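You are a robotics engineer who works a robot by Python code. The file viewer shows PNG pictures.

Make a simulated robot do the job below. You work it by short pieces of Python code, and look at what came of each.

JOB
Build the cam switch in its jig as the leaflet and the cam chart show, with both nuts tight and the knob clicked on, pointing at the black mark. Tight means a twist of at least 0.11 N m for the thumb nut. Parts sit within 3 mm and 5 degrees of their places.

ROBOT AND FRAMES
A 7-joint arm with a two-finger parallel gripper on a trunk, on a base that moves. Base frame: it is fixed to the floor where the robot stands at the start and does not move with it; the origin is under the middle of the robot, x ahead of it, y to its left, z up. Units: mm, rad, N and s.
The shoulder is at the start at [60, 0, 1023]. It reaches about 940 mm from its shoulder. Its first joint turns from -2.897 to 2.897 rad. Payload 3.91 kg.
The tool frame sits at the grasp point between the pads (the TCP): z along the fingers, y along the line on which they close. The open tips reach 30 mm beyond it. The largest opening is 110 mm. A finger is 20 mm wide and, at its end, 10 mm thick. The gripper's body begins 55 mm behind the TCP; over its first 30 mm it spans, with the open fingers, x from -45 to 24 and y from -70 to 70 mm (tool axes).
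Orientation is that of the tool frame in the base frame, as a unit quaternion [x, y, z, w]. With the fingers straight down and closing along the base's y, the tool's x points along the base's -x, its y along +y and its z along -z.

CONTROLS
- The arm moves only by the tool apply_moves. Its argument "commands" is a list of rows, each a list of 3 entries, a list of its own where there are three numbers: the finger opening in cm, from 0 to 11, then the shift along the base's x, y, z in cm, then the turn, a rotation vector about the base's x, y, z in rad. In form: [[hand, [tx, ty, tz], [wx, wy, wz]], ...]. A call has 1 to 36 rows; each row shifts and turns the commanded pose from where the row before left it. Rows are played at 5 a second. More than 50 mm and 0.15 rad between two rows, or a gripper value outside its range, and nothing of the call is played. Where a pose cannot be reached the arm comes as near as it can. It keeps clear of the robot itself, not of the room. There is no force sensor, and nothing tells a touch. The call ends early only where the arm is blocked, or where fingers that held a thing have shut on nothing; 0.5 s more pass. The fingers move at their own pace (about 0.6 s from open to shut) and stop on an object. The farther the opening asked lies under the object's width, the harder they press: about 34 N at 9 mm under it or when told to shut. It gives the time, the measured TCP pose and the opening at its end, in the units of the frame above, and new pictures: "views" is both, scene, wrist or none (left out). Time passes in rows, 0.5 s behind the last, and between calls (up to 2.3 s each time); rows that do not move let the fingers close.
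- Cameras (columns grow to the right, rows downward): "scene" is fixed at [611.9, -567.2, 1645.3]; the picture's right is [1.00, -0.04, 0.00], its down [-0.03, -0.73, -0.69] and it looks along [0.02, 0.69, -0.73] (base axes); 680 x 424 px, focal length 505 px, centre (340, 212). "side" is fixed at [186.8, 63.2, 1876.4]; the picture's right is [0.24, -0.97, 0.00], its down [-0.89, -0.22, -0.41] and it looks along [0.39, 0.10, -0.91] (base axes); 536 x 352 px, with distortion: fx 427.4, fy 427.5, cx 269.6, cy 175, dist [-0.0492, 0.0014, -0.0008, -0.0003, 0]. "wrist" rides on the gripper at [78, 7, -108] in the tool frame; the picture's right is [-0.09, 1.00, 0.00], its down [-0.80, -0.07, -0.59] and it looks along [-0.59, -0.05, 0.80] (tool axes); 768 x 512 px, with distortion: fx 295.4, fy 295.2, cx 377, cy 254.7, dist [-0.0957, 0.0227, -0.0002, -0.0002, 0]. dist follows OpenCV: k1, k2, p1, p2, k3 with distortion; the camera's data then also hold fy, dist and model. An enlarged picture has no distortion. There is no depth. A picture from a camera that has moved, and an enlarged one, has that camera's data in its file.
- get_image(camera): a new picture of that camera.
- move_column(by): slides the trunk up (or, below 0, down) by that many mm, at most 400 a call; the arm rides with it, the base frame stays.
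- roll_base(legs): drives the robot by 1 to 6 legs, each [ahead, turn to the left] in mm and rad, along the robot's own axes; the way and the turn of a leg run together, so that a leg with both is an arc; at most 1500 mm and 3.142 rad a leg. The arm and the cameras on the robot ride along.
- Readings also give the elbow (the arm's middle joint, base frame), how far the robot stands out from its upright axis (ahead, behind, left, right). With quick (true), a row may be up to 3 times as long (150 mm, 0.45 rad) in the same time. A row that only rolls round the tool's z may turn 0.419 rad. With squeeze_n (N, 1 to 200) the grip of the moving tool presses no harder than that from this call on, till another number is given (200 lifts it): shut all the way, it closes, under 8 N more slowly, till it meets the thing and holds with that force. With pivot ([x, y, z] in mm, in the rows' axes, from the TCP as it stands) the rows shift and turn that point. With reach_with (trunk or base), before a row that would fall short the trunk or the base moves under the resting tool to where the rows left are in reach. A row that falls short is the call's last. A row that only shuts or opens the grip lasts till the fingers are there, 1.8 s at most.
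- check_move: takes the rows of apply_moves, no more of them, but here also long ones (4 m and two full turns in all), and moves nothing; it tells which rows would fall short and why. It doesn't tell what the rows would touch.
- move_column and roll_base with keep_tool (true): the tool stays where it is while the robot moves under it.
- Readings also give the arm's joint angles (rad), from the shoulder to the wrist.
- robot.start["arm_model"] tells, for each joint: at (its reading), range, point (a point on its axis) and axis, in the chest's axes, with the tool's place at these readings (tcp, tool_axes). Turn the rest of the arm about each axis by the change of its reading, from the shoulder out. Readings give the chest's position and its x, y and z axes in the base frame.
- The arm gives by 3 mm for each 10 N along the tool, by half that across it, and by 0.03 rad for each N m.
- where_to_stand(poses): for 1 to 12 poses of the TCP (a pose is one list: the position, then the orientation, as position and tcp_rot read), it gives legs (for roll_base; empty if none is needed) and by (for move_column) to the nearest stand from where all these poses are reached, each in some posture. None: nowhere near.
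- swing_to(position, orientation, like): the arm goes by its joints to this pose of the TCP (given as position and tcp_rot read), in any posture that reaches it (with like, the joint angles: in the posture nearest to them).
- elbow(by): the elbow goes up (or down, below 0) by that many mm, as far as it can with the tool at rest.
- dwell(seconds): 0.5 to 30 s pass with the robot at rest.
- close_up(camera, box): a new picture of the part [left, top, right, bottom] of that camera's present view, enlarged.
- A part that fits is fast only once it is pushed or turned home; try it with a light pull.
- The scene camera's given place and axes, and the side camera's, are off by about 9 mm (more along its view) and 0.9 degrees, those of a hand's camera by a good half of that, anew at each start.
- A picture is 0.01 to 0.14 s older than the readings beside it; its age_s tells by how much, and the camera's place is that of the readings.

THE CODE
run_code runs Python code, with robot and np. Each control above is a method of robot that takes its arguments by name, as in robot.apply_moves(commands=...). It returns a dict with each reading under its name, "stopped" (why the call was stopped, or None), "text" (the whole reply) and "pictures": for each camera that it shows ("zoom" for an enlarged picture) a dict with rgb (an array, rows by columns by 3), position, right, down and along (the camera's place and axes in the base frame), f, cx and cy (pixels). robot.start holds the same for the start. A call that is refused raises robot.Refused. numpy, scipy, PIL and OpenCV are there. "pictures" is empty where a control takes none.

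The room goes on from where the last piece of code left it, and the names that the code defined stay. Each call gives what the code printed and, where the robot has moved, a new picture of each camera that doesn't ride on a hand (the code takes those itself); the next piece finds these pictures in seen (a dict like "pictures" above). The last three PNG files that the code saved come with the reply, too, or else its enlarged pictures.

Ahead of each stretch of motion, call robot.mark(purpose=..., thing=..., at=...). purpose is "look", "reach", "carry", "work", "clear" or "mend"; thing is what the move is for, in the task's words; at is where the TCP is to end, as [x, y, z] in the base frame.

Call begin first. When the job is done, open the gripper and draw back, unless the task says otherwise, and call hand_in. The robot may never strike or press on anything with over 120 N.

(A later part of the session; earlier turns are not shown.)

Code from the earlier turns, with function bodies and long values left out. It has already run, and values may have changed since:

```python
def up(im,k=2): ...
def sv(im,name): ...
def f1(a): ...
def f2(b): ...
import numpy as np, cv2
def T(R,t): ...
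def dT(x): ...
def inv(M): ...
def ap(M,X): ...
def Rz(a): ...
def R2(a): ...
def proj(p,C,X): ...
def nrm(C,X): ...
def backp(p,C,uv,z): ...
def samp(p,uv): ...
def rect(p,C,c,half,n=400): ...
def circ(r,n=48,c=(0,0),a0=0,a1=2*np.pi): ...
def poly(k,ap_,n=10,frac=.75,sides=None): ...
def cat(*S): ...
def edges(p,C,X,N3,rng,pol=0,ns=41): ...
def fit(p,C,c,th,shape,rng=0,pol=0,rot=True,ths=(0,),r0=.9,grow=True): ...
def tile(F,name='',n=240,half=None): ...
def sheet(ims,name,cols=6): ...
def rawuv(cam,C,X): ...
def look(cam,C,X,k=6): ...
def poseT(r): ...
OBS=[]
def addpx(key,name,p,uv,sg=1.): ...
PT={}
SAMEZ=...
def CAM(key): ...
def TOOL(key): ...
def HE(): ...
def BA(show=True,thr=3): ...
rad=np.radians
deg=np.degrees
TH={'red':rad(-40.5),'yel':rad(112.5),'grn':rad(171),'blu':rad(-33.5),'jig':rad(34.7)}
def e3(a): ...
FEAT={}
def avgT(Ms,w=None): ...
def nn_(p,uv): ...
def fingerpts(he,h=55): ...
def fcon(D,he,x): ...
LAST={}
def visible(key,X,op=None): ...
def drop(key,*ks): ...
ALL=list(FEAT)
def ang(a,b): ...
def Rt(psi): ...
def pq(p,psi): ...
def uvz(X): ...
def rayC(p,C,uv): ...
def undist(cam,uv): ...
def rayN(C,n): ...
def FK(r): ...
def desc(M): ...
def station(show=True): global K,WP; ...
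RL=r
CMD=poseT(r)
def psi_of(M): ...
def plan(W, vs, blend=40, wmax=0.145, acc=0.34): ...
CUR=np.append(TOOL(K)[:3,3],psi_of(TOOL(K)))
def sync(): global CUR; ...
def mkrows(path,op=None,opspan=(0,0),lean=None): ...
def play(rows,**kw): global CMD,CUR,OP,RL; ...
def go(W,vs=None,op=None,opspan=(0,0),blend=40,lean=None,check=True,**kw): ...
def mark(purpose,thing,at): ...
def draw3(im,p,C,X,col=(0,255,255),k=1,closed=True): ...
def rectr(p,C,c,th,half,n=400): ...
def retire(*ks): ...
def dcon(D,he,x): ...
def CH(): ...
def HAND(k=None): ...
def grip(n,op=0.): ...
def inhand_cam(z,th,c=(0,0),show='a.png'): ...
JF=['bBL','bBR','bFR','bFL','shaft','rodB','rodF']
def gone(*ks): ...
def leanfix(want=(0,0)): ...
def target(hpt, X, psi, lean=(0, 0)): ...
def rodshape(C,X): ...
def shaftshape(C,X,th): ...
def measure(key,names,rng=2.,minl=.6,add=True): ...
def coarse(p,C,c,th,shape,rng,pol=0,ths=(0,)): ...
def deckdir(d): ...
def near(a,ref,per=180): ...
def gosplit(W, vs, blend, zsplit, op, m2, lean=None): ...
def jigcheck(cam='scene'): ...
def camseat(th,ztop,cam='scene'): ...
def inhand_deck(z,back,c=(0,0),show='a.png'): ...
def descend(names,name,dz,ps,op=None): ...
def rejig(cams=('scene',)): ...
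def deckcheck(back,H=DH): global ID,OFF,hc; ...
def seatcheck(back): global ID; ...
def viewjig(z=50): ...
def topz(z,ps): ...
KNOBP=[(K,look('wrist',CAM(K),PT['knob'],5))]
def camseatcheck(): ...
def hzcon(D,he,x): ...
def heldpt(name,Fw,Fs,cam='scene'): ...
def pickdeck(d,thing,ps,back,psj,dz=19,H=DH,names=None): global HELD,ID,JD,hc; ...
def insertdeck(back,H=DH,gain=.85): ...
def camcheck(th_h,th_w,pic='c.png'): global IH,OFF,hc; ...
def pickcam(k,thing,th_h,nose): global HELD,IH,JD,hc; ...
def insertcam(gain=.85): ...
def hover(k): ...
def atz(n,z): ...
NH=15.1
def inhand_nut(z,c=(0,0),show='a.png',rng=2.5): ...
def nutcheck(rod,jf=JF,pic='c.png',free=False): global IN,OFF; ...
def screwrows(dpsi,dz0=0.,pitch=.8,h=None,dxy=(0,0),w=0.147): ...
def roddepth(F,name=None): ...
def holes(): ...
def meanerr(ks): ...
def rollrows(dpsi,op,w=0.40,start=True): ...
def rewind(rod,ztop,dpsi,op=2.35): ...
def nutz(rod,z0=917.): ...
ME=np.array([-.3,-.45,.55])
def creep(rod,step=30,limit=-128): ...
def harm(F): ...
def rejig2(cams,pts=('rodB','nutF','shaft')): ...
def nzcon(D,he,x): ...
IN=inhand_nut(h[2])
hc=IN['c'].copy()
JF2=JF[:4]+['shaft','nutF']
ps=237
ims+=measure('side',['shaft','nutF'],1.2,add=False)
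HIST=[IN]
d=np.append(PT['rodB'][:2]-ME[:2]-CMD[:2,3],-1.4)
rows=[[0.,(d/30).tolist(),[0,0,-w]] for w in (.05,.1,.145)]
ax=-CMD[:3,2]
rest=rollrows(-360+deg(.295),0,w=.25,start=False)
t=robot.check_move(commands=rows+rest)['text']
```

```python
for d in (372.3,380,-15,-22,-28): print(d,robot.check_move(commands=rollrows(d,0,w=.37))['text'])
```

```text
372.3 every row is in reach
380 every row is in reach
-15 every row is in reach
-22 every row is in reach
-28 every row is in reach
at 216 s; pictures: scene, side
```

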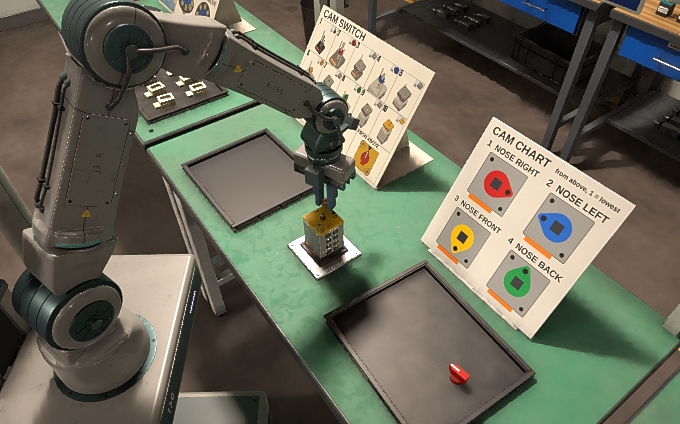

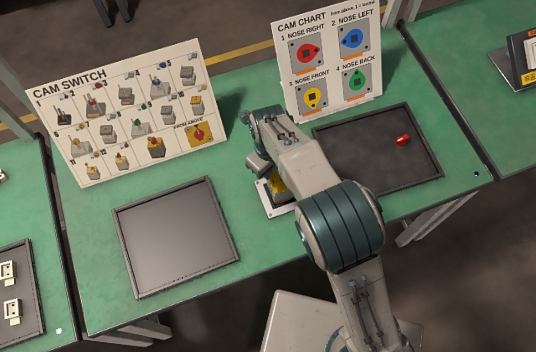

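```python
ME=np.array([-.4,-.55,.7]); CUR[3]=near(psi_of(CMD),CUR[3],360)
rewind('rodB',917.9,372.3); hc=np.array([0,0,-22.]); nutcheck('rodB',jf=JF[:4],free=True); nutz('rodB',918)
assert abs(near(deg(IN['th'])+7.4,0,30))<3 and abs(IN['c'][:2]).max()<2.2
play([[0.,[0,0,0],[0,0,0]]]+rollrows(-378,0,w=.33),squeeze_n=20)
nutcheck('rodB',jf=JF[:4],free=True); HIST.append(IN); holes(); nutz('rodB',917.2)
```

```text
moved 21 rows; read p [600.1 167.2 940. ] psi -110.93 lean(mrad) [8.86 1.24] open 23.8 want [600.79 166.94 940.94 249.13] j7 -2.979 
in hand [  0.58  -0.57 -22.  ] inl 1.00 outline [ 0.59 -0.57] th -7.32 g 0.060 inl 0.97
scene vs pred [0.5  1.42 0.  ]
BA n 396 med 0.36 bad []
he [-1.16  2.02 -0.21  7.32 -3.53  8.14] sd [0.07 0.11 0.14 0.39 0.37 0.36] cam in tool [  76.6     5.72 -109.36]
st 72 [-0.77 -0.21  0.32 -0.06 -1.    0.75]
st 73 [-0.41 -0.15  0.57  0.79 -0.11 -7.68]
st 74 [-0.14  0.71 -0.02  0.44 -0.69 -0.85]
held [ -0.    -0.5  -21.02] [600.61 167.23 918.16]
OFF [ -0.56  -0.27 -11.98   0.  ] top z 917.17 p [600.98 167.05 939.18] psi -110.92 lean(mrad) [ 5.15 -0.02] err [-0.34 -0.48 -0.02] dpsi -0.05 [0.175, 0.782, 1.206, 1.887, -0.84, 1.091, -2.979]
scene nut top on axis z 918.38 side -0.18 inl 1.00 | plate [ 0.54 -0.17] 34.19
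moved 23 rows; read p [600.2 167.3 938.3] psi -128.71 lean(mrad) [3.6  1.73] open 16.2 want [ 600.79  166.94  940.94 -128.87] j7 2.775 
in hand [  0.62  -0.12 -22.  ] inl 1.00 outline [ 0.63 -0.11] th -7.26 g 0.041 inl 0.88
BA n 398 med 0.36 bad []
he [-1.16  2.03 -0.21  7.31 -3.52  8.15] sd [0.07 0.11 0.14 0.39 0.37 0.36] cam in tool [  76.6     5.72 -109.37]
st 73 [-0.4  -0.16  0.58  0.8  -0.09 -7.68]
st 74 [-0.13  0.7  -0.01  0.46 -0.66 -0.87]
st 75 [-0.32  0.15 -0.32 -0.56 -0.55  0.22]
OFF [ -0.23  -0.32 -12.42   0.  ] top z 916.72 p [601.11 167.06 938.72] psi -128.77 lean(mrad) [1.79 1.09] err [-0.2  -0.47 -0.48] dpsi 0.10 [-0.901, 0.44, -0.283, 1.885, 0.162, 0.836, 2.775]
scene nut top on axis z 917.49 side 0.16 inl 0.54 | plate [ 0.69 -0.35] 34.02
at 226 s; pictures: scene, side, b.png, c.png, a.png
```

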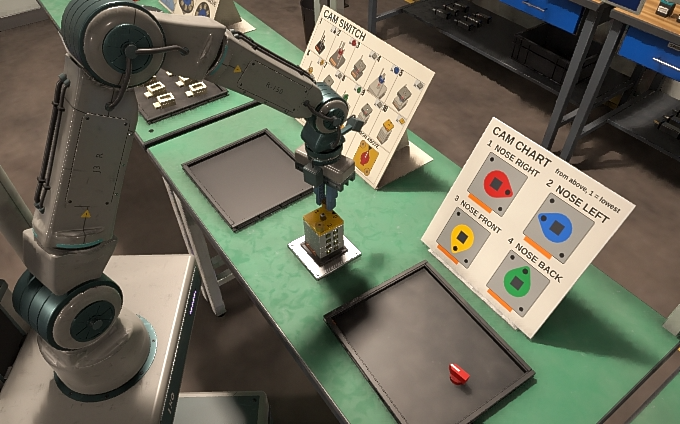

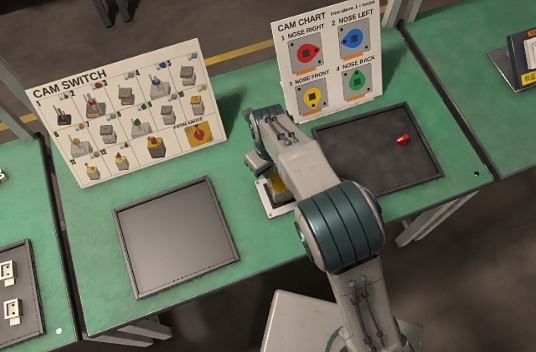

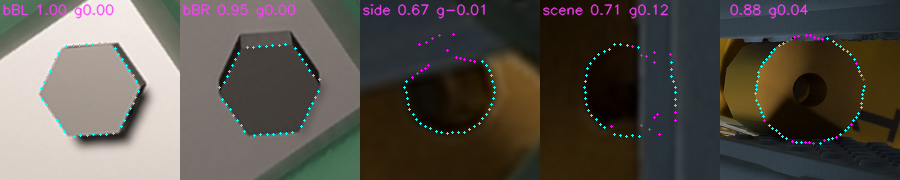

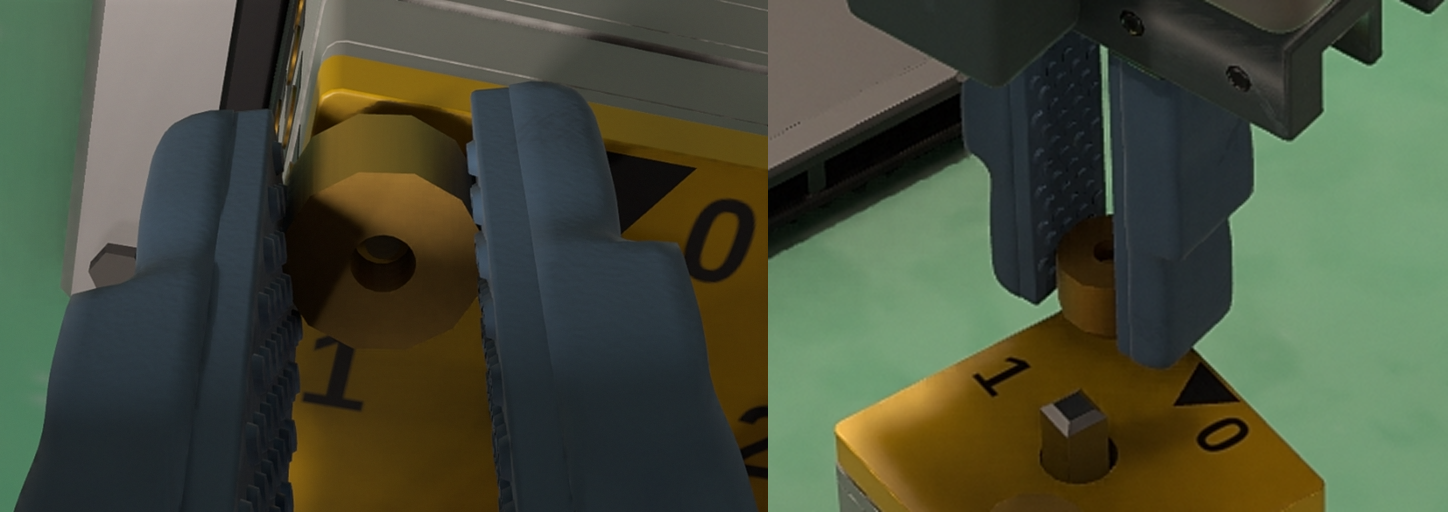

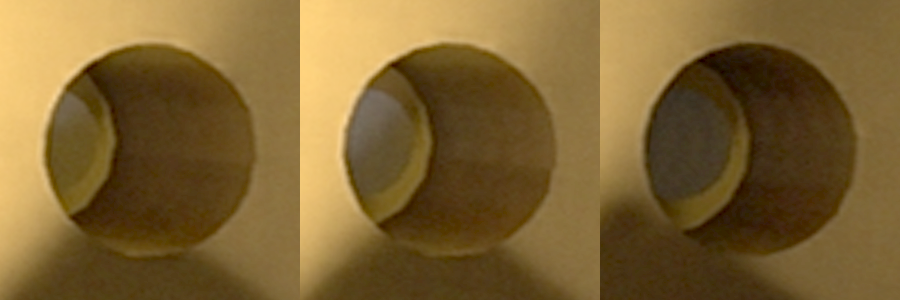

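```python
rewind('rodB',917.2,360); nutcheck('rodB',jf=JF[:4],free=True)
assert abs(near(deg(IN['th'])+7.4,0,30))<3 and abs(IN['c'][:2]).max()<2.2
play([[0.,[0,0,0],[0,0,0]]]+rollrows(-360,0,w=.33),squeeze_n=20)
nutcheck('rodB',jf=JF[:4],free=True); HIST.append(IN); nutz('rodB',916.6)
assert abs(near(deg(IN['th'])+7.4,0,30))<1.2
rewind('rodB',916.4,360); nutcheck('rodB',jf=JF[:4],free=True)
assert abs(near(deg(IN['th'])+7.4,0,30))<3 and abs(IN['c'][:2]).max()<2.2
prof=np.array([.12,.24]+[.33]*13+[.28,.24,.2,.17,.15,.14,.13,.12,.1,.06]); prof*=2*np.pi/prof.sum()
play([[0.,[0,0,0],[0,0,0]]]+[[0.,[0,0,0],[0,0,-float(w)]] for w in prof],squeeze_n=20)
nutcheck('rodB',jf=JF[:4],free=True); HIST.append(IN); holes(); nutz('rodB',916)
```

```text
moved 20 rows; read p [599.8 167.6 938.7] psi -128.71 lean(mrad) [ 8.   -2.81] open 23.7 want [600.78 166.96 940.24 231.13] j7 -2.705 
in hand [  0.15  -0.25 -22.  ] inl 1.00 outline [ 0.15 -0.25] th -7.25 g -0.003 inl 0.99
side vs pred [ 0.03 -0.05  0.  ]
scene vs pred [0.08 0.12 0.  ]
BA n 403 med 0.35 bad []
he [-1.16  2.03 -0.21  7.31 -3.52  8.15] sd [0.07 0.11 0.14 0.39 0.37 0.36] cam in tool [  76.6     5.72 -109.37]
st 74 [-0.12  0.7  -0.01  0.46 -0.65 -0.89]
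st 75 [-0.32  0.15 -0.33 -0.55 -0.55  0.18]
st 76 [-0.15  0.3   0.06 -0.32 -0.17  0.75]
held [  0.12  -0.24 -21.93] [600.78 167.14 917.25]
OFF [ -0.15   0.12 -11.96   0.  ] top z 917.19 p [600.87 167.12 939.19] psi -128.73 lean(mrad) [ 7.63 -1.82] err [-0.43 -0.42  0.69] dpsi 0.13 [0.145, 0.738, 1.148, 1.887, -0.791, 1.054, -2.705]
moved 22 rows; read p [599.9 167.2 937.8] psi -128.71 lean(mrad) [1.8  0.87] open 15.9 want [ 600.78  166.96  940.24 -128.87] j7 2.779 
in hand [ -0.06  -0.08 -22.  ] inl 1.00 outline [-0.05 -0.07] th -7.35 g 0.016 inl 0.85
BA n 405 med 0.35 bad []
he [-1.15  2.03 -0.21  7.31 -3.52  8.15] sd [0.07 0.11 0.14 0.39 0.36 0.36] cam in tool [  76.6     5.72 -109.37]
st 75 [-0.33  0.14 -0.33 -0.55 -0.55  0.16]
st 76 [-0.15  0.3   0.05 -0.32 -0.18  0.73]
st 77 [ 0.14  0.07  0.13 -0.11  0.2   0.4 ]
OFF [  0.03  -0.11 -12.89   0.  ] top z 916.26 p [600.93 166.75 938.26] psi -128.77 lean(mrad) [0.99 1.68] err [-0.37 -0.79 -0.24] dpsi 0.10 [-0.897, 0.442, -0.278, 1.885, 0.159, 0.834, 2.779]
scene nut top on axis z 916.84 side 0.16 inl 0.71 | plate [ 0.77 -0.1 ] 33.99
moved 20 rows; read p [602.  166.3 938.4] psi -128.56 lean(mrad) [8.07 1.67] open 24.0 want [600.78 166.97 939.44 231.13] j7 -2.707 
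in hand [ -0.19  -0.31 -22.  ] inl 1.00 outline [-0.19 -0.31] th -7.35 g 0.013 inl 1.00
side vs pred [-0.12  0.    0.  ]
BA n 409 med 0.35 bad []
he [-1.15  2.03 -0.21  7.3  -3.53  8.16] sd [0.07 0.11 0.14 0.39 0.36 0.36] cam in tool [  76.6     5.72 -109.37]
st 76 [-0.15  0.3   0.05 -0.31 -0.17  0.71]
st 77 [ 0.14  0.07  0.12 -0.12  0.22  0.38]
st 78 [-0.19 -0.21  0.12  0.07 -0.49  0.57]
held [ -0.14  -0.32 -22.09] [600.83 167.06 916.39]
OFF [ -0.04   0.1  -12.67   0.  ] top z 916.48 p [600.84 166.74 938.48] psi -128.64 lean(mrad) [6.44 0.73] err [-0.46 -0.81  0.78] dpsi 0.22 [0.147, 0.737, 1.147, 1.89, -0.791, 1.051, -2.707]
moved 26 rows; read p [601.7 167.8 937.3] psi -128.46 lean(mrad) [-3.6  -1.74] open 16.0 want [ 600.78  166.97  939.44 -128.87] j7 2.772 
in hand [ -0.32  -0.1  -22.  ] inl 1.00 outline [-0.31 -0.09] th -6.63 g 0.028 inl 0.85
BA n 411 med 0.35 bad []
he [-1.15  2.03 -0.21  7.28 -3.56  8.17] sd [0.07 0.11 0.14 0.39 0.36 0.36] cam in tool [  76.6     5.72 -109.38]
st 77 [ 0.16  0.07  0.11 -0.13  0.25  0.34]
st 78 [-0.18 -0.21  0.11  0.06 -0.46  0.54]
st 79 [-0.54 -0.13  0.37  0.49 -1.02  0.91]
OFF [  0.31  -0.15 -13.69   0.  ] top z 915.46 p [601.18 166.55 937.46] psi -128.58 lean(mrad) [-3.47 -0.66] err [-0.12 -1.   -0.24] dpsi 0.28 [-0.897, 0.445, -0.279, 1.885, 0.162, 0.834, 2.772]
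scene nut top on axis z 915.92 side 0.25 inl 0.58 | plate [ 0.74 -0.22] 33.89
at 248 s; pictures: scene, side, b.png, c.png, a.png
```

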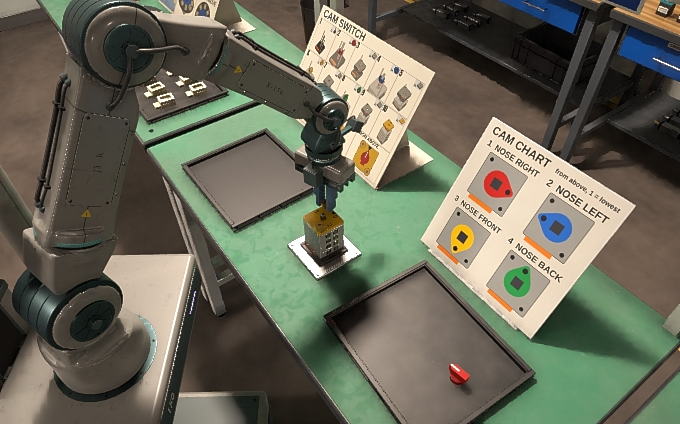

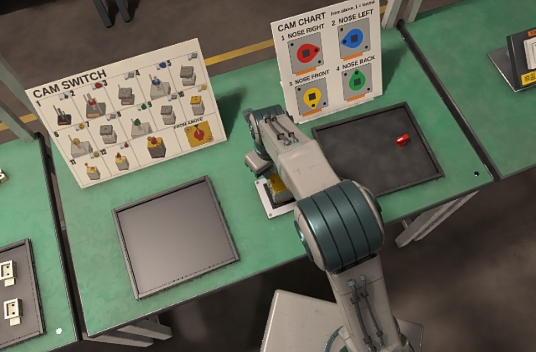

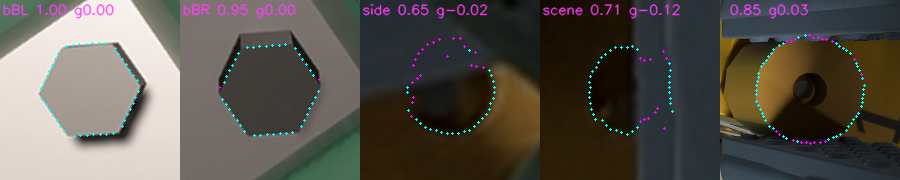

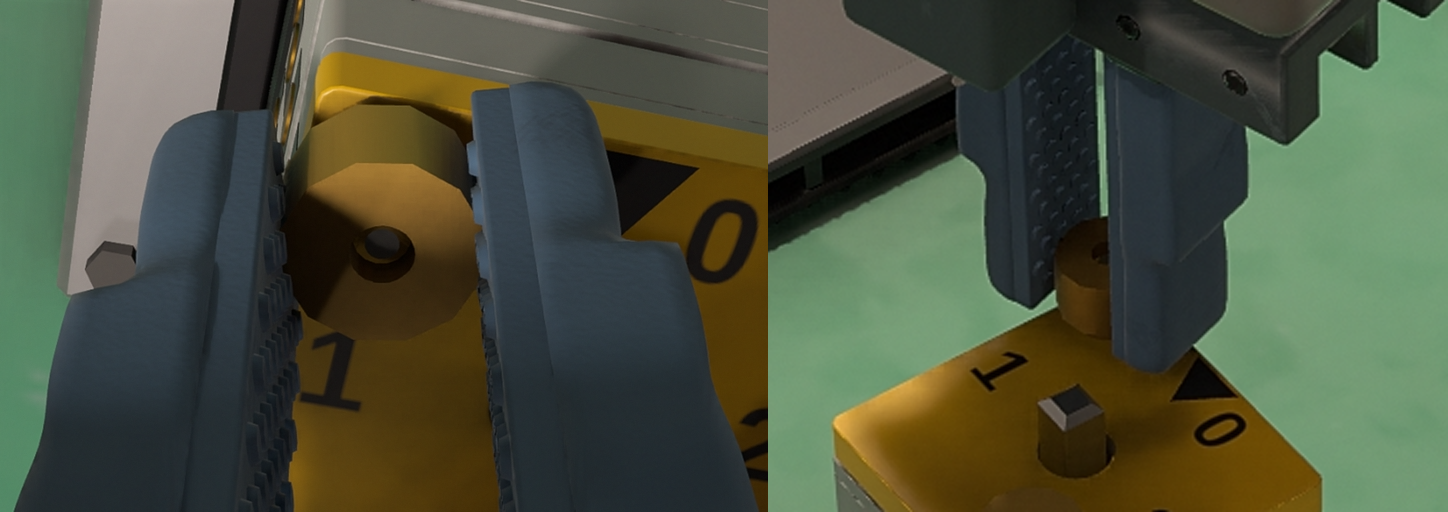

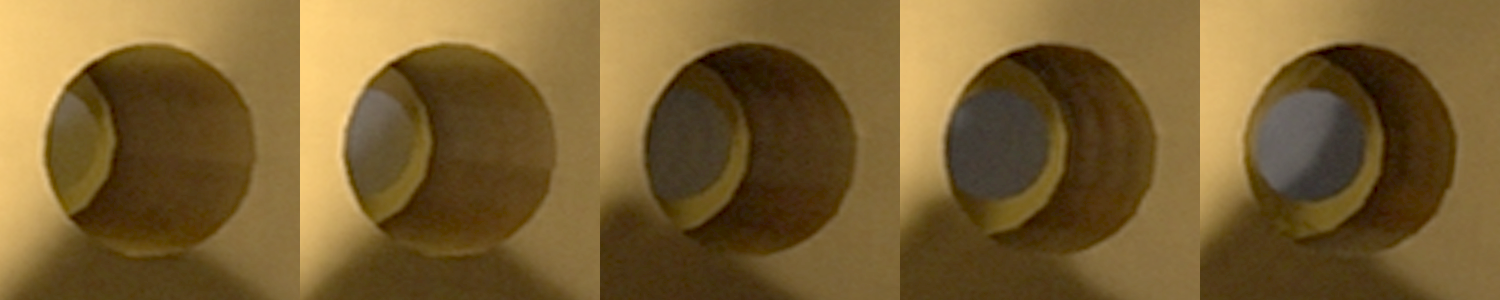

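```python
a0=psi_of(TOOL(K))+deg(IN['th']); rows=rollrows(-24,0,w=.08); t=robot.check_move(commands=rows)['text']; assert 'every row' in t,t
play(rows,squeeze_n=22); nutcheck('rodB',jf=JF[:4],free=True); HIST.append(IN); holes(); nutz('rodB',915.8)
print('nut turned by',near(psi_of(TOOL(K))+deg(IN['th'])-a0,-14,30))
```

```text
moved 8 rows; read p [601.2 167.3 938.5] psi -152.57 lean(mrad) [0. 0.] open 16.1 want [ 600.78  166.97  939.44 -152.87] j7 3.005 
in hand [ -0.23  -0.07 -22.  ] inl 1.00 outline [-0.21 -0.07] th -2.75 g 0.016 inl 0.92
BA n 413 med 0.35 bad []
he [-1.15  2.03 -0.21  7.26 -3.57  8.16] sd [0.07 0.11 0.14 0.39 0.36 0.36] cam in tool [  76.6     5.72 -109.37]
st 78 [-0.18 -0.2   0.11  0.04 -0.46  0.58]
st 79 [-0.53 -0.12  0.38  0.48 -1.02  0.95]
st 80 [-0.16 -0.35 -0.14  0.81 -0.27 -0.92]
OFF [  0.33  -0.04 -12.71   0.  ] top z 916.44 p [601.08 166.8  938.44] psi -152.53 lean(mrad) [-0.6  -0.54] err [-0.22 -0.75  0.74] dpsi 0.34 [-1.171, 0.504, -0.634, 1.887, 0.38, 0.873, 3.005]
scene nut top on axis z 917.86 side -0.87 inl 0.15 | plate [0.9  0.21] 33.73
nut turned by -20.065286192231753
at 250 s; pictures: scene, side, b.png, c.png, a.png
```

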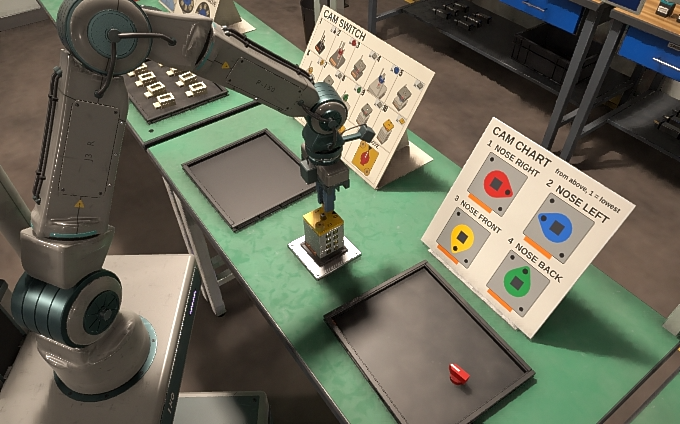

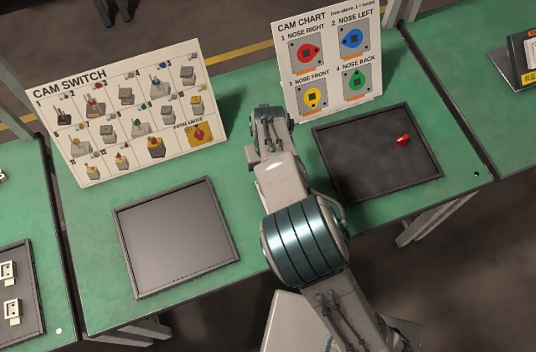

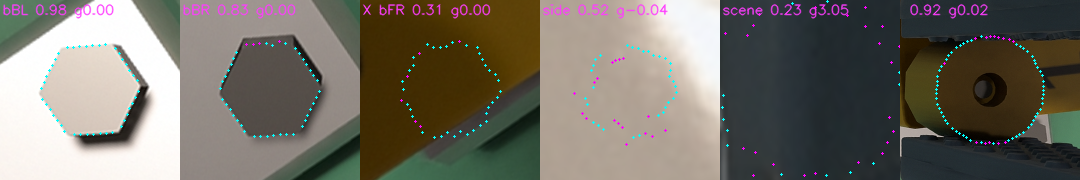

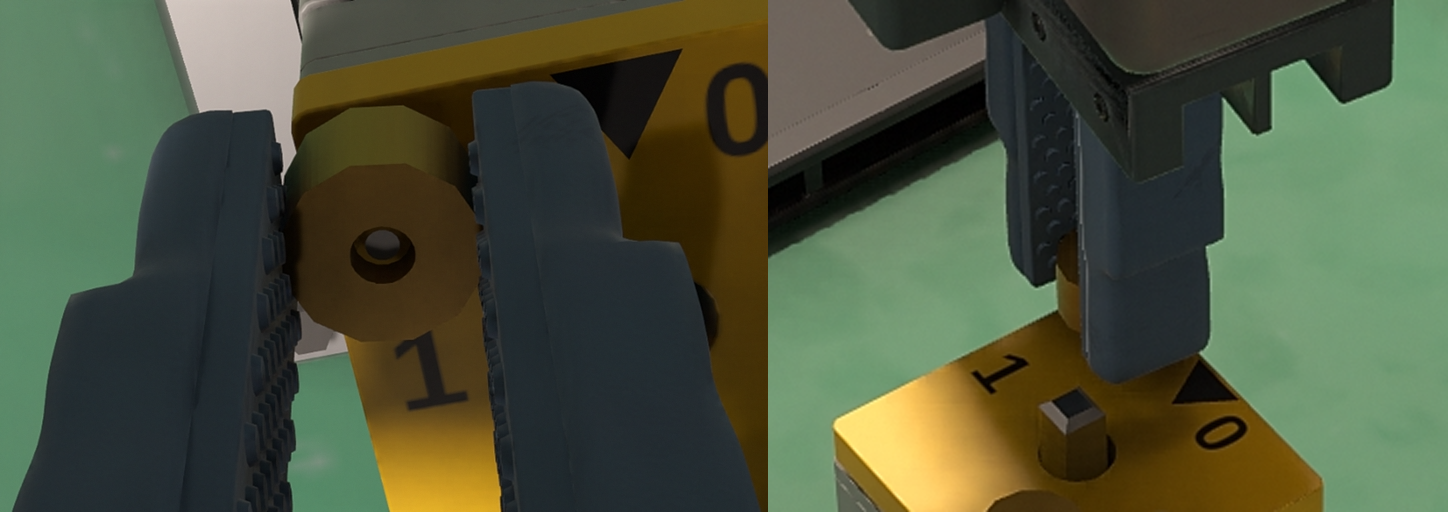

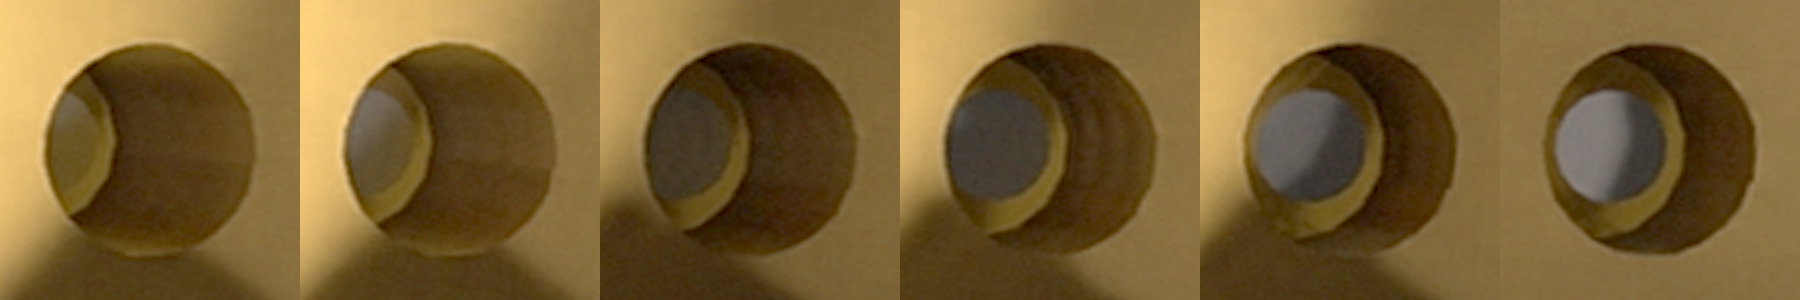

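```python
def seg(a,b,n=10,frac=.8):
    a=np.array(a,float); b=np.array(b,float); t=(b-a)/np.linalg.norm(b-a); s=.5+np.linspace(-.5,.5,n)*frac
    return a+s[:,None]*(b-a),np.tile([t[1],-t[0]],(n,1))
def outline(V,n=10,frac=.8): return cat(*[seg(V[i],V[(i+1)%len(V)],n,frac) for i in range(len(V))])
LINE=outline([(-8.6,-1.4),(8.6,-1.4),(8.6,1.4),(-8.6,1.4)],12,.7)
PT['kl']=PT['knob']+7.9*e3(rad(133)); FEAT['kl']=dict(shape=LINE,th=rad(133),pol=-1,rot=True)
ims=[]
for k0,p in KNOBP:
    F=fit(p,CAM(k0),PT['kl'],rad(133),LINE,rng=2,pol=-1,r0=.5); print(k0,F['c'],deg(F['th']),F['g'],F['inl']); ims.append(tile(F,str(k0),250))
    if F['inl']>.8: OBS.append((k0,'kl',F['n'],.06/170))
measure('scene',['kl']); measure('side',['kl']); BA(); print(PT['kl'],LAST['scene','kl']['c'],LAST['side','kl']['c'],LAST['scene','kl']['inl'],LAST['side','kl']['inl'])
sheet(ims,'a.png')
k0,p=KNOBP[-1]; X=PT['kl']-8.6*e3(rad(133)); ims=[rectr(p,CAM(k0),X,rad(133),25,600)]
for k0,p in (KNOBP[-1],KNOBP[2]):
    ims.append(rectr(p,CAM(k0),np.append(X[:2],809),rad(133),25,600))
sheet([(255*(i/255)**.7) for i in ims],'b.png')
```

```text
14 [ 818.25 -153.6   827.22] 133.01891619286351 -0.009835384372127724 1.0
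32 [ 818.14 -153.54  827.22] 132.98881403779743 -0.016019392181335943 1.0
41 [ 818.24 -153.47  827.22] 133.07484427792878 -0.011147024681845127 1.0
46 [ 817.94 -153.25  827.22] 132.9843139914289 -0.026774837858972115 1.0
69 [ 817.94 -153.5   827.22] 132.9795164210259 -0.018605077530795565 1.0
BA n 420 med 0.35 bad []
he [-1.15  2.03 -0.21  7.25 -3.59  8.2 ] sd [0.07 0.11 0.13 0.38 0.36 0.36] cam in tool [  76.6     5.73 -109.37]
st 78 [-0.18 -0.21  0.11  0.05 -0.47  0.58]
st 79 [-0.54 -0.13  0.38  0.48 -1.03  0.95]
st 80 [-0.17 -0.35 -0.13  0.81 -0.28 -0.92]
[ 818.12 -153.55  827.31] [ 818.19 -153.54  827.22] [ 818.19 -153.67  827.22] 1.0 1.0
at 250 s; pictures: a.png, b.png
```

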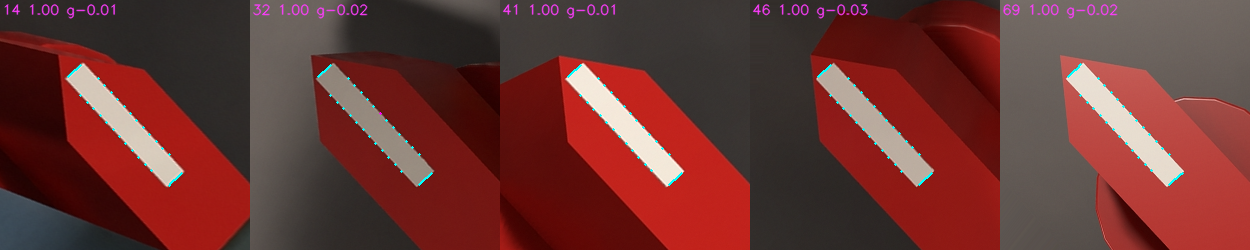

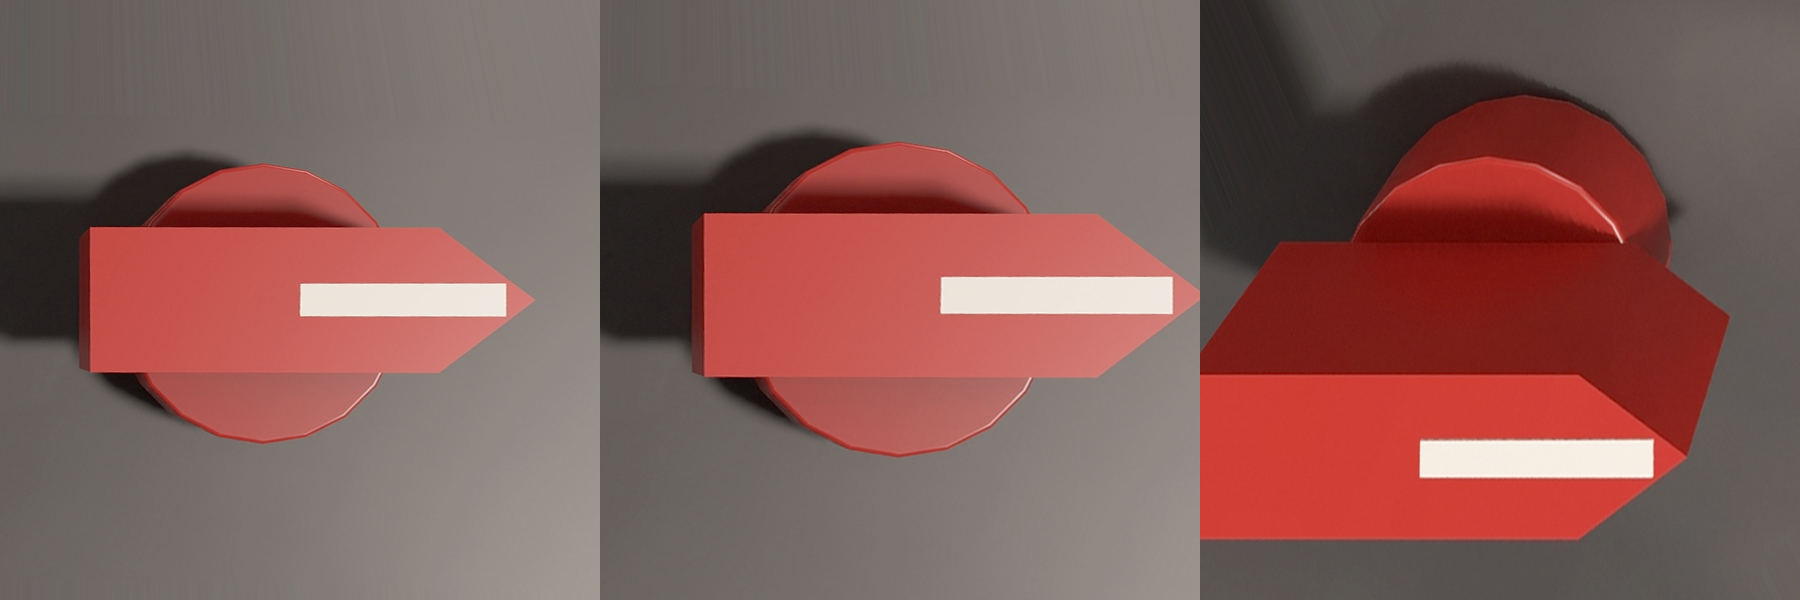

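```python
KH=26.3; TH['knob']=rad(133.0); ALL.append('kl')
def knobc(): return PT['kl']-8.6*e3(TH['knob'])
CUR[:3]=CMD[:3,3]+ME; CUR[3]=near(psi_of(CMD),CUR[3],360)
mark('clear','second thumb nut',[CUR[0],CUR[1],962]); OP=2.4; HELD=None
play([[2.4,[0,0,0],[0,0,0]]]+mkrows(plan([CUR,CUR+[0,0,12,0],CUR+[0,0,26,8]],[9,14],3)))
c=knobc(); mark('reach','knob',c+[0,0,18])
path=plan([CUR,[CUR[0]+10,CUR[1]-10,985,CUR[3]+25],[c[0]-20,c[1]+30,945,105],[c[0],c[1],c[2]+46,133]],[25,45,30],[(20,60),(80,60)],wmax=.148); rows=mkrows(path,op=2.8); print(len(rows),robot.check_move(commands=rows[:36])['text'])
play(rows)
for k in ('shaft','rodB'): gone(k)
station(False); sv(WP['rgb'],'a.png'); ims=measure(K,ALL,2.5); BA(); print(desc(TOOL(K)),ap(inv(HAND()),knobc()),RL['joint angles']); sheet(ims,'b.png'); pp=viewjig(30)
```

```text
moved 6 rows; read p [600.2 166.  965.2] psi -144.98 lean(mrad) [8.23 0.5 ] open 24.1 want [ 600.9   167.    964.4  -144.87] j7 2.848 
35 every row is in reach
moved 35 rows; read p [ 823.3 -159.2  874.2] psi 132.97 lean(mrad) [ 3.91 -6.06] open 28.3 want [ 823.98 -159.83  873.31  133.  ] j7 -2.211 
BA n 421 med 0.35 bad []
he [-1.15  2.03 -0.21  7.25 -3.55  8.15] sd [0.07 0.11 0.13 0.38 0.35 0.35] cam in tool [  76.6     5.72 -109.38]
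st 79 [-0.53 -0.13  0.38  0.48 -1.02  0.95]
st 80 [-0.16 -0.35 -0.13  0.81 -0.27 -0.92]
st 81 [-0.27  0.43 -0.13 -0.28 -0.19 -0.05]
p [ 823.21 -159.29  873.88] psi 133.01 lean(mrad) [ 2.76 -5.88] [ -0.66  -0.32 -46.6 ] [0.202, 0.803, 0.251, 1.443, -0.234, 0.922, -2.211]
at 260 s; pictures: scene, side, a.png, b.png, c.png
```

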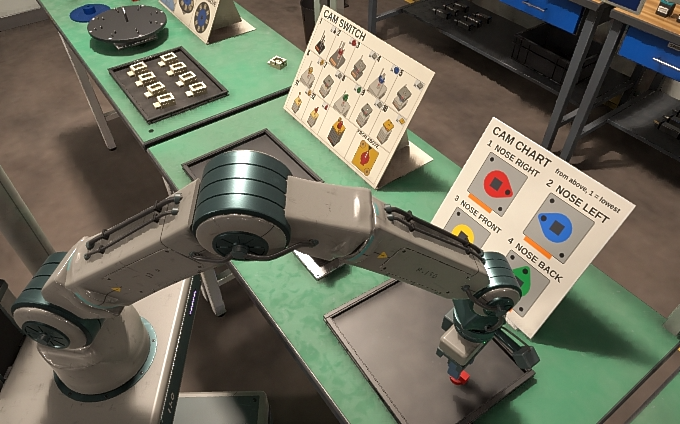

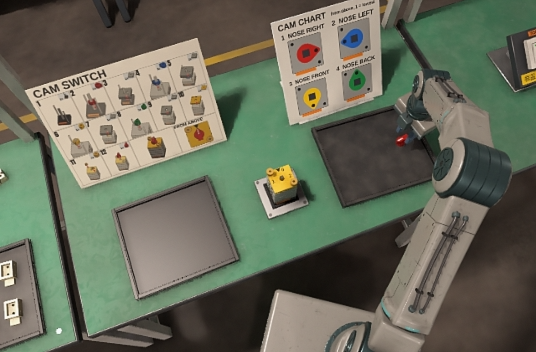

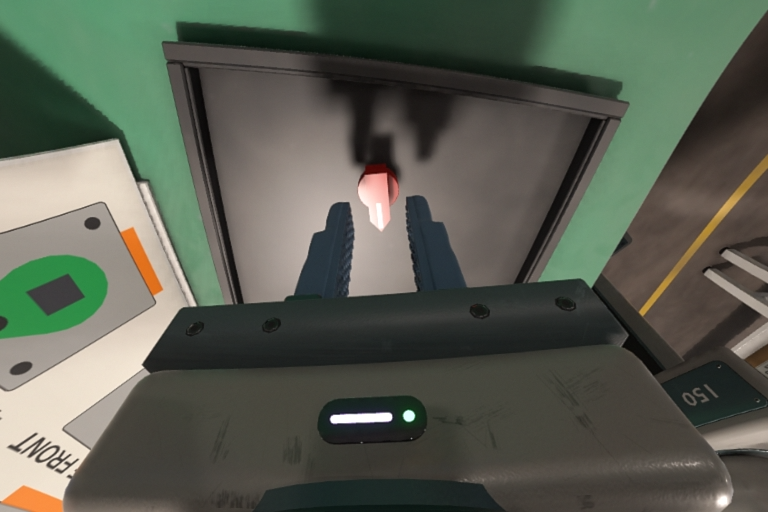

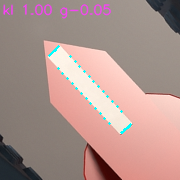

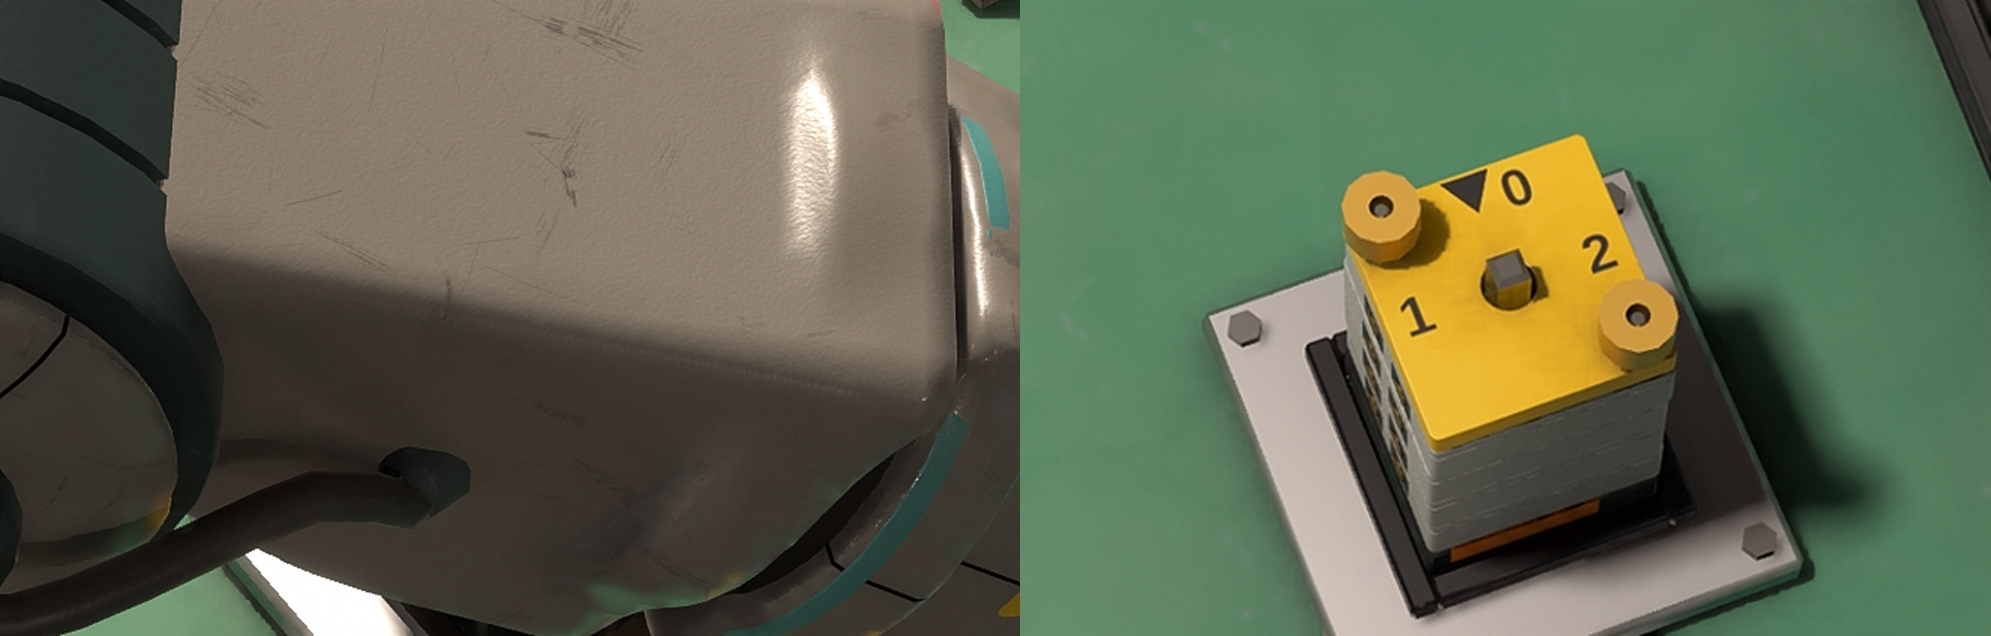

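```python
PT['nutB']=np.append(PT['rodB'][:2],915.7); FEAT['nutB']=FEAT['nutF']; SAMEZ.append(['nutB']); retire('rodB')
ims=rejig2(['side'],('nutB','nutF','shaft')); sheet(ims,'c.png'); print(PT['shaft'],PT['nutB'],deg(LAST['side','shaft']['th']))
def inhand_knob(z,c=(0,0),show='a.png'):
    C=CH(); X=np.array([c[0],c[1],z],float); p=look('wrist',C,X-[0,0,6],5)
    F=fit(p,C,X+[8.6,0,0],0,LINE,rng=3,pol=-1,r0=.5); F['k']=F['c']-8.6*e3(F['th'])
    aa=rad(np.r_[np.arange(118,146,1.5),np.arange(214,242,1.5)]); N=np.stack([np.cos(aa),np.sin(aa)],1)
    B=fit(p,C,F['k']-[0,0,KH-.3],0,(N*12.9,N),rot=False,grow=False,r0=.8)
    print('knob in hand',F['k'],'th %.2f g %.2f inl %.2f'%(deg(F['th']),F['g'],F['inl']),'foot',B['c'][:2],'inl %.2f'%B['inl']); F['B']=B
    if show: sv(np.hstack([p['rgb'],tile(F,'',512,30),tile(B,'',512,20)]),show)
    return F
sync(); c=knobc(); ps=133.
go([[c[0],c[1],c[2]+29,ps],[c[0],c[1],c[2]+17.5,ps]],[14,9],blend=5,lean=np.array(leanfix())*.7,op=2.4)
station(False); ims=measure(K,ALL,2.5); BA(); h=ap(inv(HAND()),knobc()); print(desc(TOOL(K)),h)
assert abs(h[:2]).max()<2.5 and any(o[0]==K and o[1]=='kl' for o in OBS)
L0=TOOL(K)[:2,2].copy(); grip(200); gone('kl'); IK=inhand_knob(h[2])
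```

```text
jig moved {'nutB': [-0.03, 0.05, 0.01], 'nutF': [0.21, -0.02, -0.0], 'shaft': [0.09, 0.04, -0.0]} dir 33.620000000000005 [588.33 104.65 915.69]
[594.6  135.86 912.46] [600.89 167.05 915.71] 34.08305731467376
moved 5 rows; read p [ 825.4 -160.1  845.1] psi 132.97 lean(mrad) [1.6  3.67] open 24.2 want [ 824.03 -159.82  844.78  133.  ] j7 -2.211 
BA n 425 med 0.35 bad []
he [-1.15  2.03 -0.21  7.26 -3.51  8.09] sd [0.07 0.11 0.13 0.38 0.35 0.35] cam in tool [  76.6     5.72 -109.37]
st 80 [-0.16 -0.35 -0.13  0.81 -0.26 -0.92]
st 81 [-0.24  0.38 -0.12 -0.25 -0.17 -0.04]
st 82 [-0.25  0.54 -0.14 -0.13 -0.08 -0.07]
p [ 824.94 -160.73  845.08] psi 132.98 lean(mrad) [1.73 3.4 ] [  1.25   0.07 -17.82]
moved 1 rows; read p [ 825.4 -159.9  845. ] psi 132.97 lean(mrad) [1.6  3.67] open 11.0 want [ 824.03 -159.82  844.78  133.  ] j7 -2.211 
knob in hand [  1.51  -0.19 -17.82] th 0.20 g -0.02 inl 0.96 foot [ 0.74 -0.07] inl 0.97
at 262 s; pictures: scene, side, c.png, a.png
```

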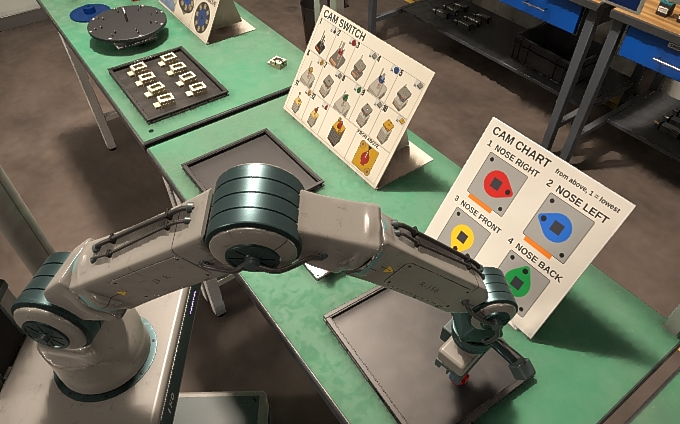

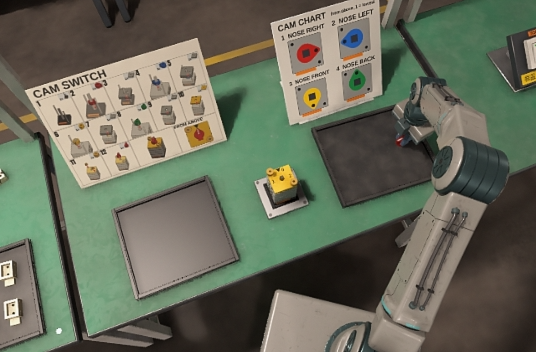

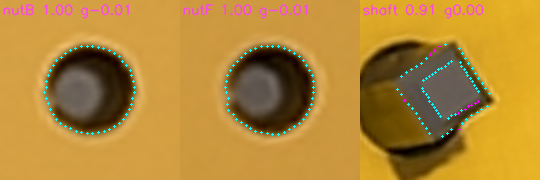

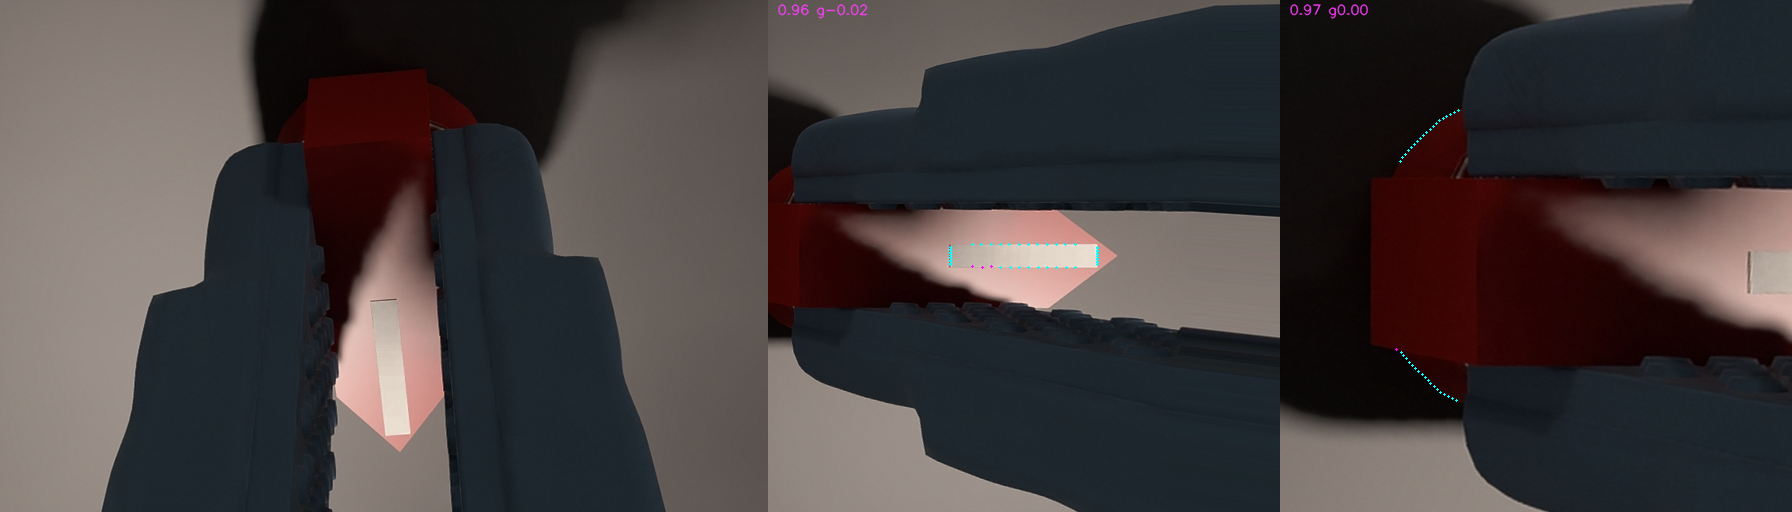

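```python
c=knobc()
for k0,p in KNOBP[1:4]+[(81,LAST[81,'kl']['p']),(82,LAST[82,'kl']['p'])]:
    C=CAM(k0); d=C[:3,3]-c; a=np.arctan2(d[1],d[0]); aa=a+rad(np.r_[np.arange(-62,-34,1.5),np.arange(34,62,1.5)] if k0>80 else np.arange(-50,50,2.)); N=np.stack([np.cos(aa),np.sin(aa)],1)
    B=fit(p,C,c-[0,0,KH-.3],0,(N*12.9,N),rot=False,grow=False,r0=1.); e=(B['c']-c)[:2]; print(k0,'tan %.2f'%(np.linalg.norm(d[:2])/d[2]),'toward cam %.2f'%(e@e3(a)[:2]),'side %.2f'%(e@e3(a+np.pi/2)[:2]),B['inl'])
```

```text
32 tan 0.44 toward cam 0.18 side -0.36 1.0
41 tan 0.81 toward cam -0.19 side 0.39 1.0
46 tan 0.48 toward cam -0.21 side -0.36 1.0
81 tan 0.48 toward cam 0.59 side 0.12 0.18421052631578946
82 tan 0.62 toward cam 0.00 side 0.00 0.0
at 262 s; pictures: none, as the robot has not moved
```

```python
hc=np.array([.95,-.13,h[2]]); HELD=(15,hc[2],hc[2]-KH); JF3=JF[:4]+['nutF','nutB']
def knobcheck(jf=JF3):
    global IK,OFF
    station(False); IK=inhand_knob(hc[2],c=(1.4,-.15),show=None); ims=measure(K,jf,2); BA()
    X=ap(HAND(),np.append((IK['k'][:2]-[.42,0]+IK['B']['c'][:2])/2,hc[2]-KH)); JD=ang('nutF','nutB')[0]-45
    OFF=np.append(X-PT['shaft'],psi_of(TOOL(K))+deg(IK['th'])-JD)
    print('OFF',OFF,'foot z %.2f'%X[2],desc(TOOL(K)),'err',TOOL(K)[:3,3]-CMD[:3,3],RL['joint angles'])
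    p=look('scene',CAM('scene'),PT['shaft'],6); C=CAM('scene'); d=C[:3,3]-X; a=np.arctan2(d[1],d[0]); aa=a+rad(np.arange(-75,20,2.)); N=np.stack([np.cos(aa),np.sin(aa)],1)
    B=fit(p,C,X+[0,0,.3],0,(N*12.95,N),rot=False,grow=False,r0=1.2); print('scene foot vs pred',(B['c']-X)[:2],B['inl'])
    sheet(ims+[tile(B,'',180)],'b.png',9); sv(np.hstack([IK['p']['rgb'],up(p['rgb'][84:340,170:510],2)]),'c.png'); return p
sync(); JD=ang('nutF','nutB')[0]-45; ps=JD-.15; t=target(hc,PT['shaft']+[0,0,KH+7],ps); mark('carry','knob',[t[0],t[1],946])
go([[CUR[0],CUR[1],CUR[2]+20,CUR[3]],[CUR[0]-10,CUR[1]+10,t[2]+25,CUR[3]+.25*(ps-CUR[3])],t+[0,0,30,0],t],[20,40,45,10],blend=[5,(60,70),(60,20)],lean=leanfix())
sheet(measure('scene',['nutF','nutB','shaft'],1.2,add=False),'a.png'); print({k:(LAST['scene',k]['c']-PT[k],LAST['scene',k]['inl']) for k in ['nutF','nutB','shaft']})
knobcheck()
```

```text
moved 18 rows; read p [592.6 137.1 961.7] psi 33.61 lean(mrad) [-3.25 -3.07] open 11.0 want [593.74 135.44 963.58  33.47] j7 0.065 
{'nutF': (array([-0.08, -0.  ,  0.  ]), 1.0), 'nutB': (array([ 0.94, -1.29,  0.  ]), 0.1875), 'shaft': (array([-0.31, -0.56,  0.  ]), 0.3875)}
knob in hand [  1.48  -0.16 -17.82] th 0.09 g 0.04 inl 1.00 foot [ 0.83 -0.09] inl 0.95
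BA n 428 med 0.35 bad []
he [-1.15  2.04 -0.2   7.3  -3.53  8.08] sd [0.07 0.11 0.13 0.37 0.35 0.35] cam in tool [  76.58    5.72 -109.37]
st 81 [-0.24  0.38 -0.12 -0.25 -0.17 -0.04]
st 82 [-0.25  0.54 -0.14 -0.13 -0.08 -0.07]
st 83 [-0.04  0.13 -0.13  0.15  0.58  0.79]
OFF [-0.72  0.88  5.72  0.05] foot z 918.18 p [593.13 136.39 962.31] psi 33.58 lean(mrad) [-2.42 -2.05] err [-0.86  0.04  0.3 ] [-0.578, 0.34, 0.066, 1.946, -0.028, 0.859, 0.065]
scene foot vs pred [-0.5   0.93] 0.9375
at 266 s; pictures: scene, side, a.png, b.png, c.png
```

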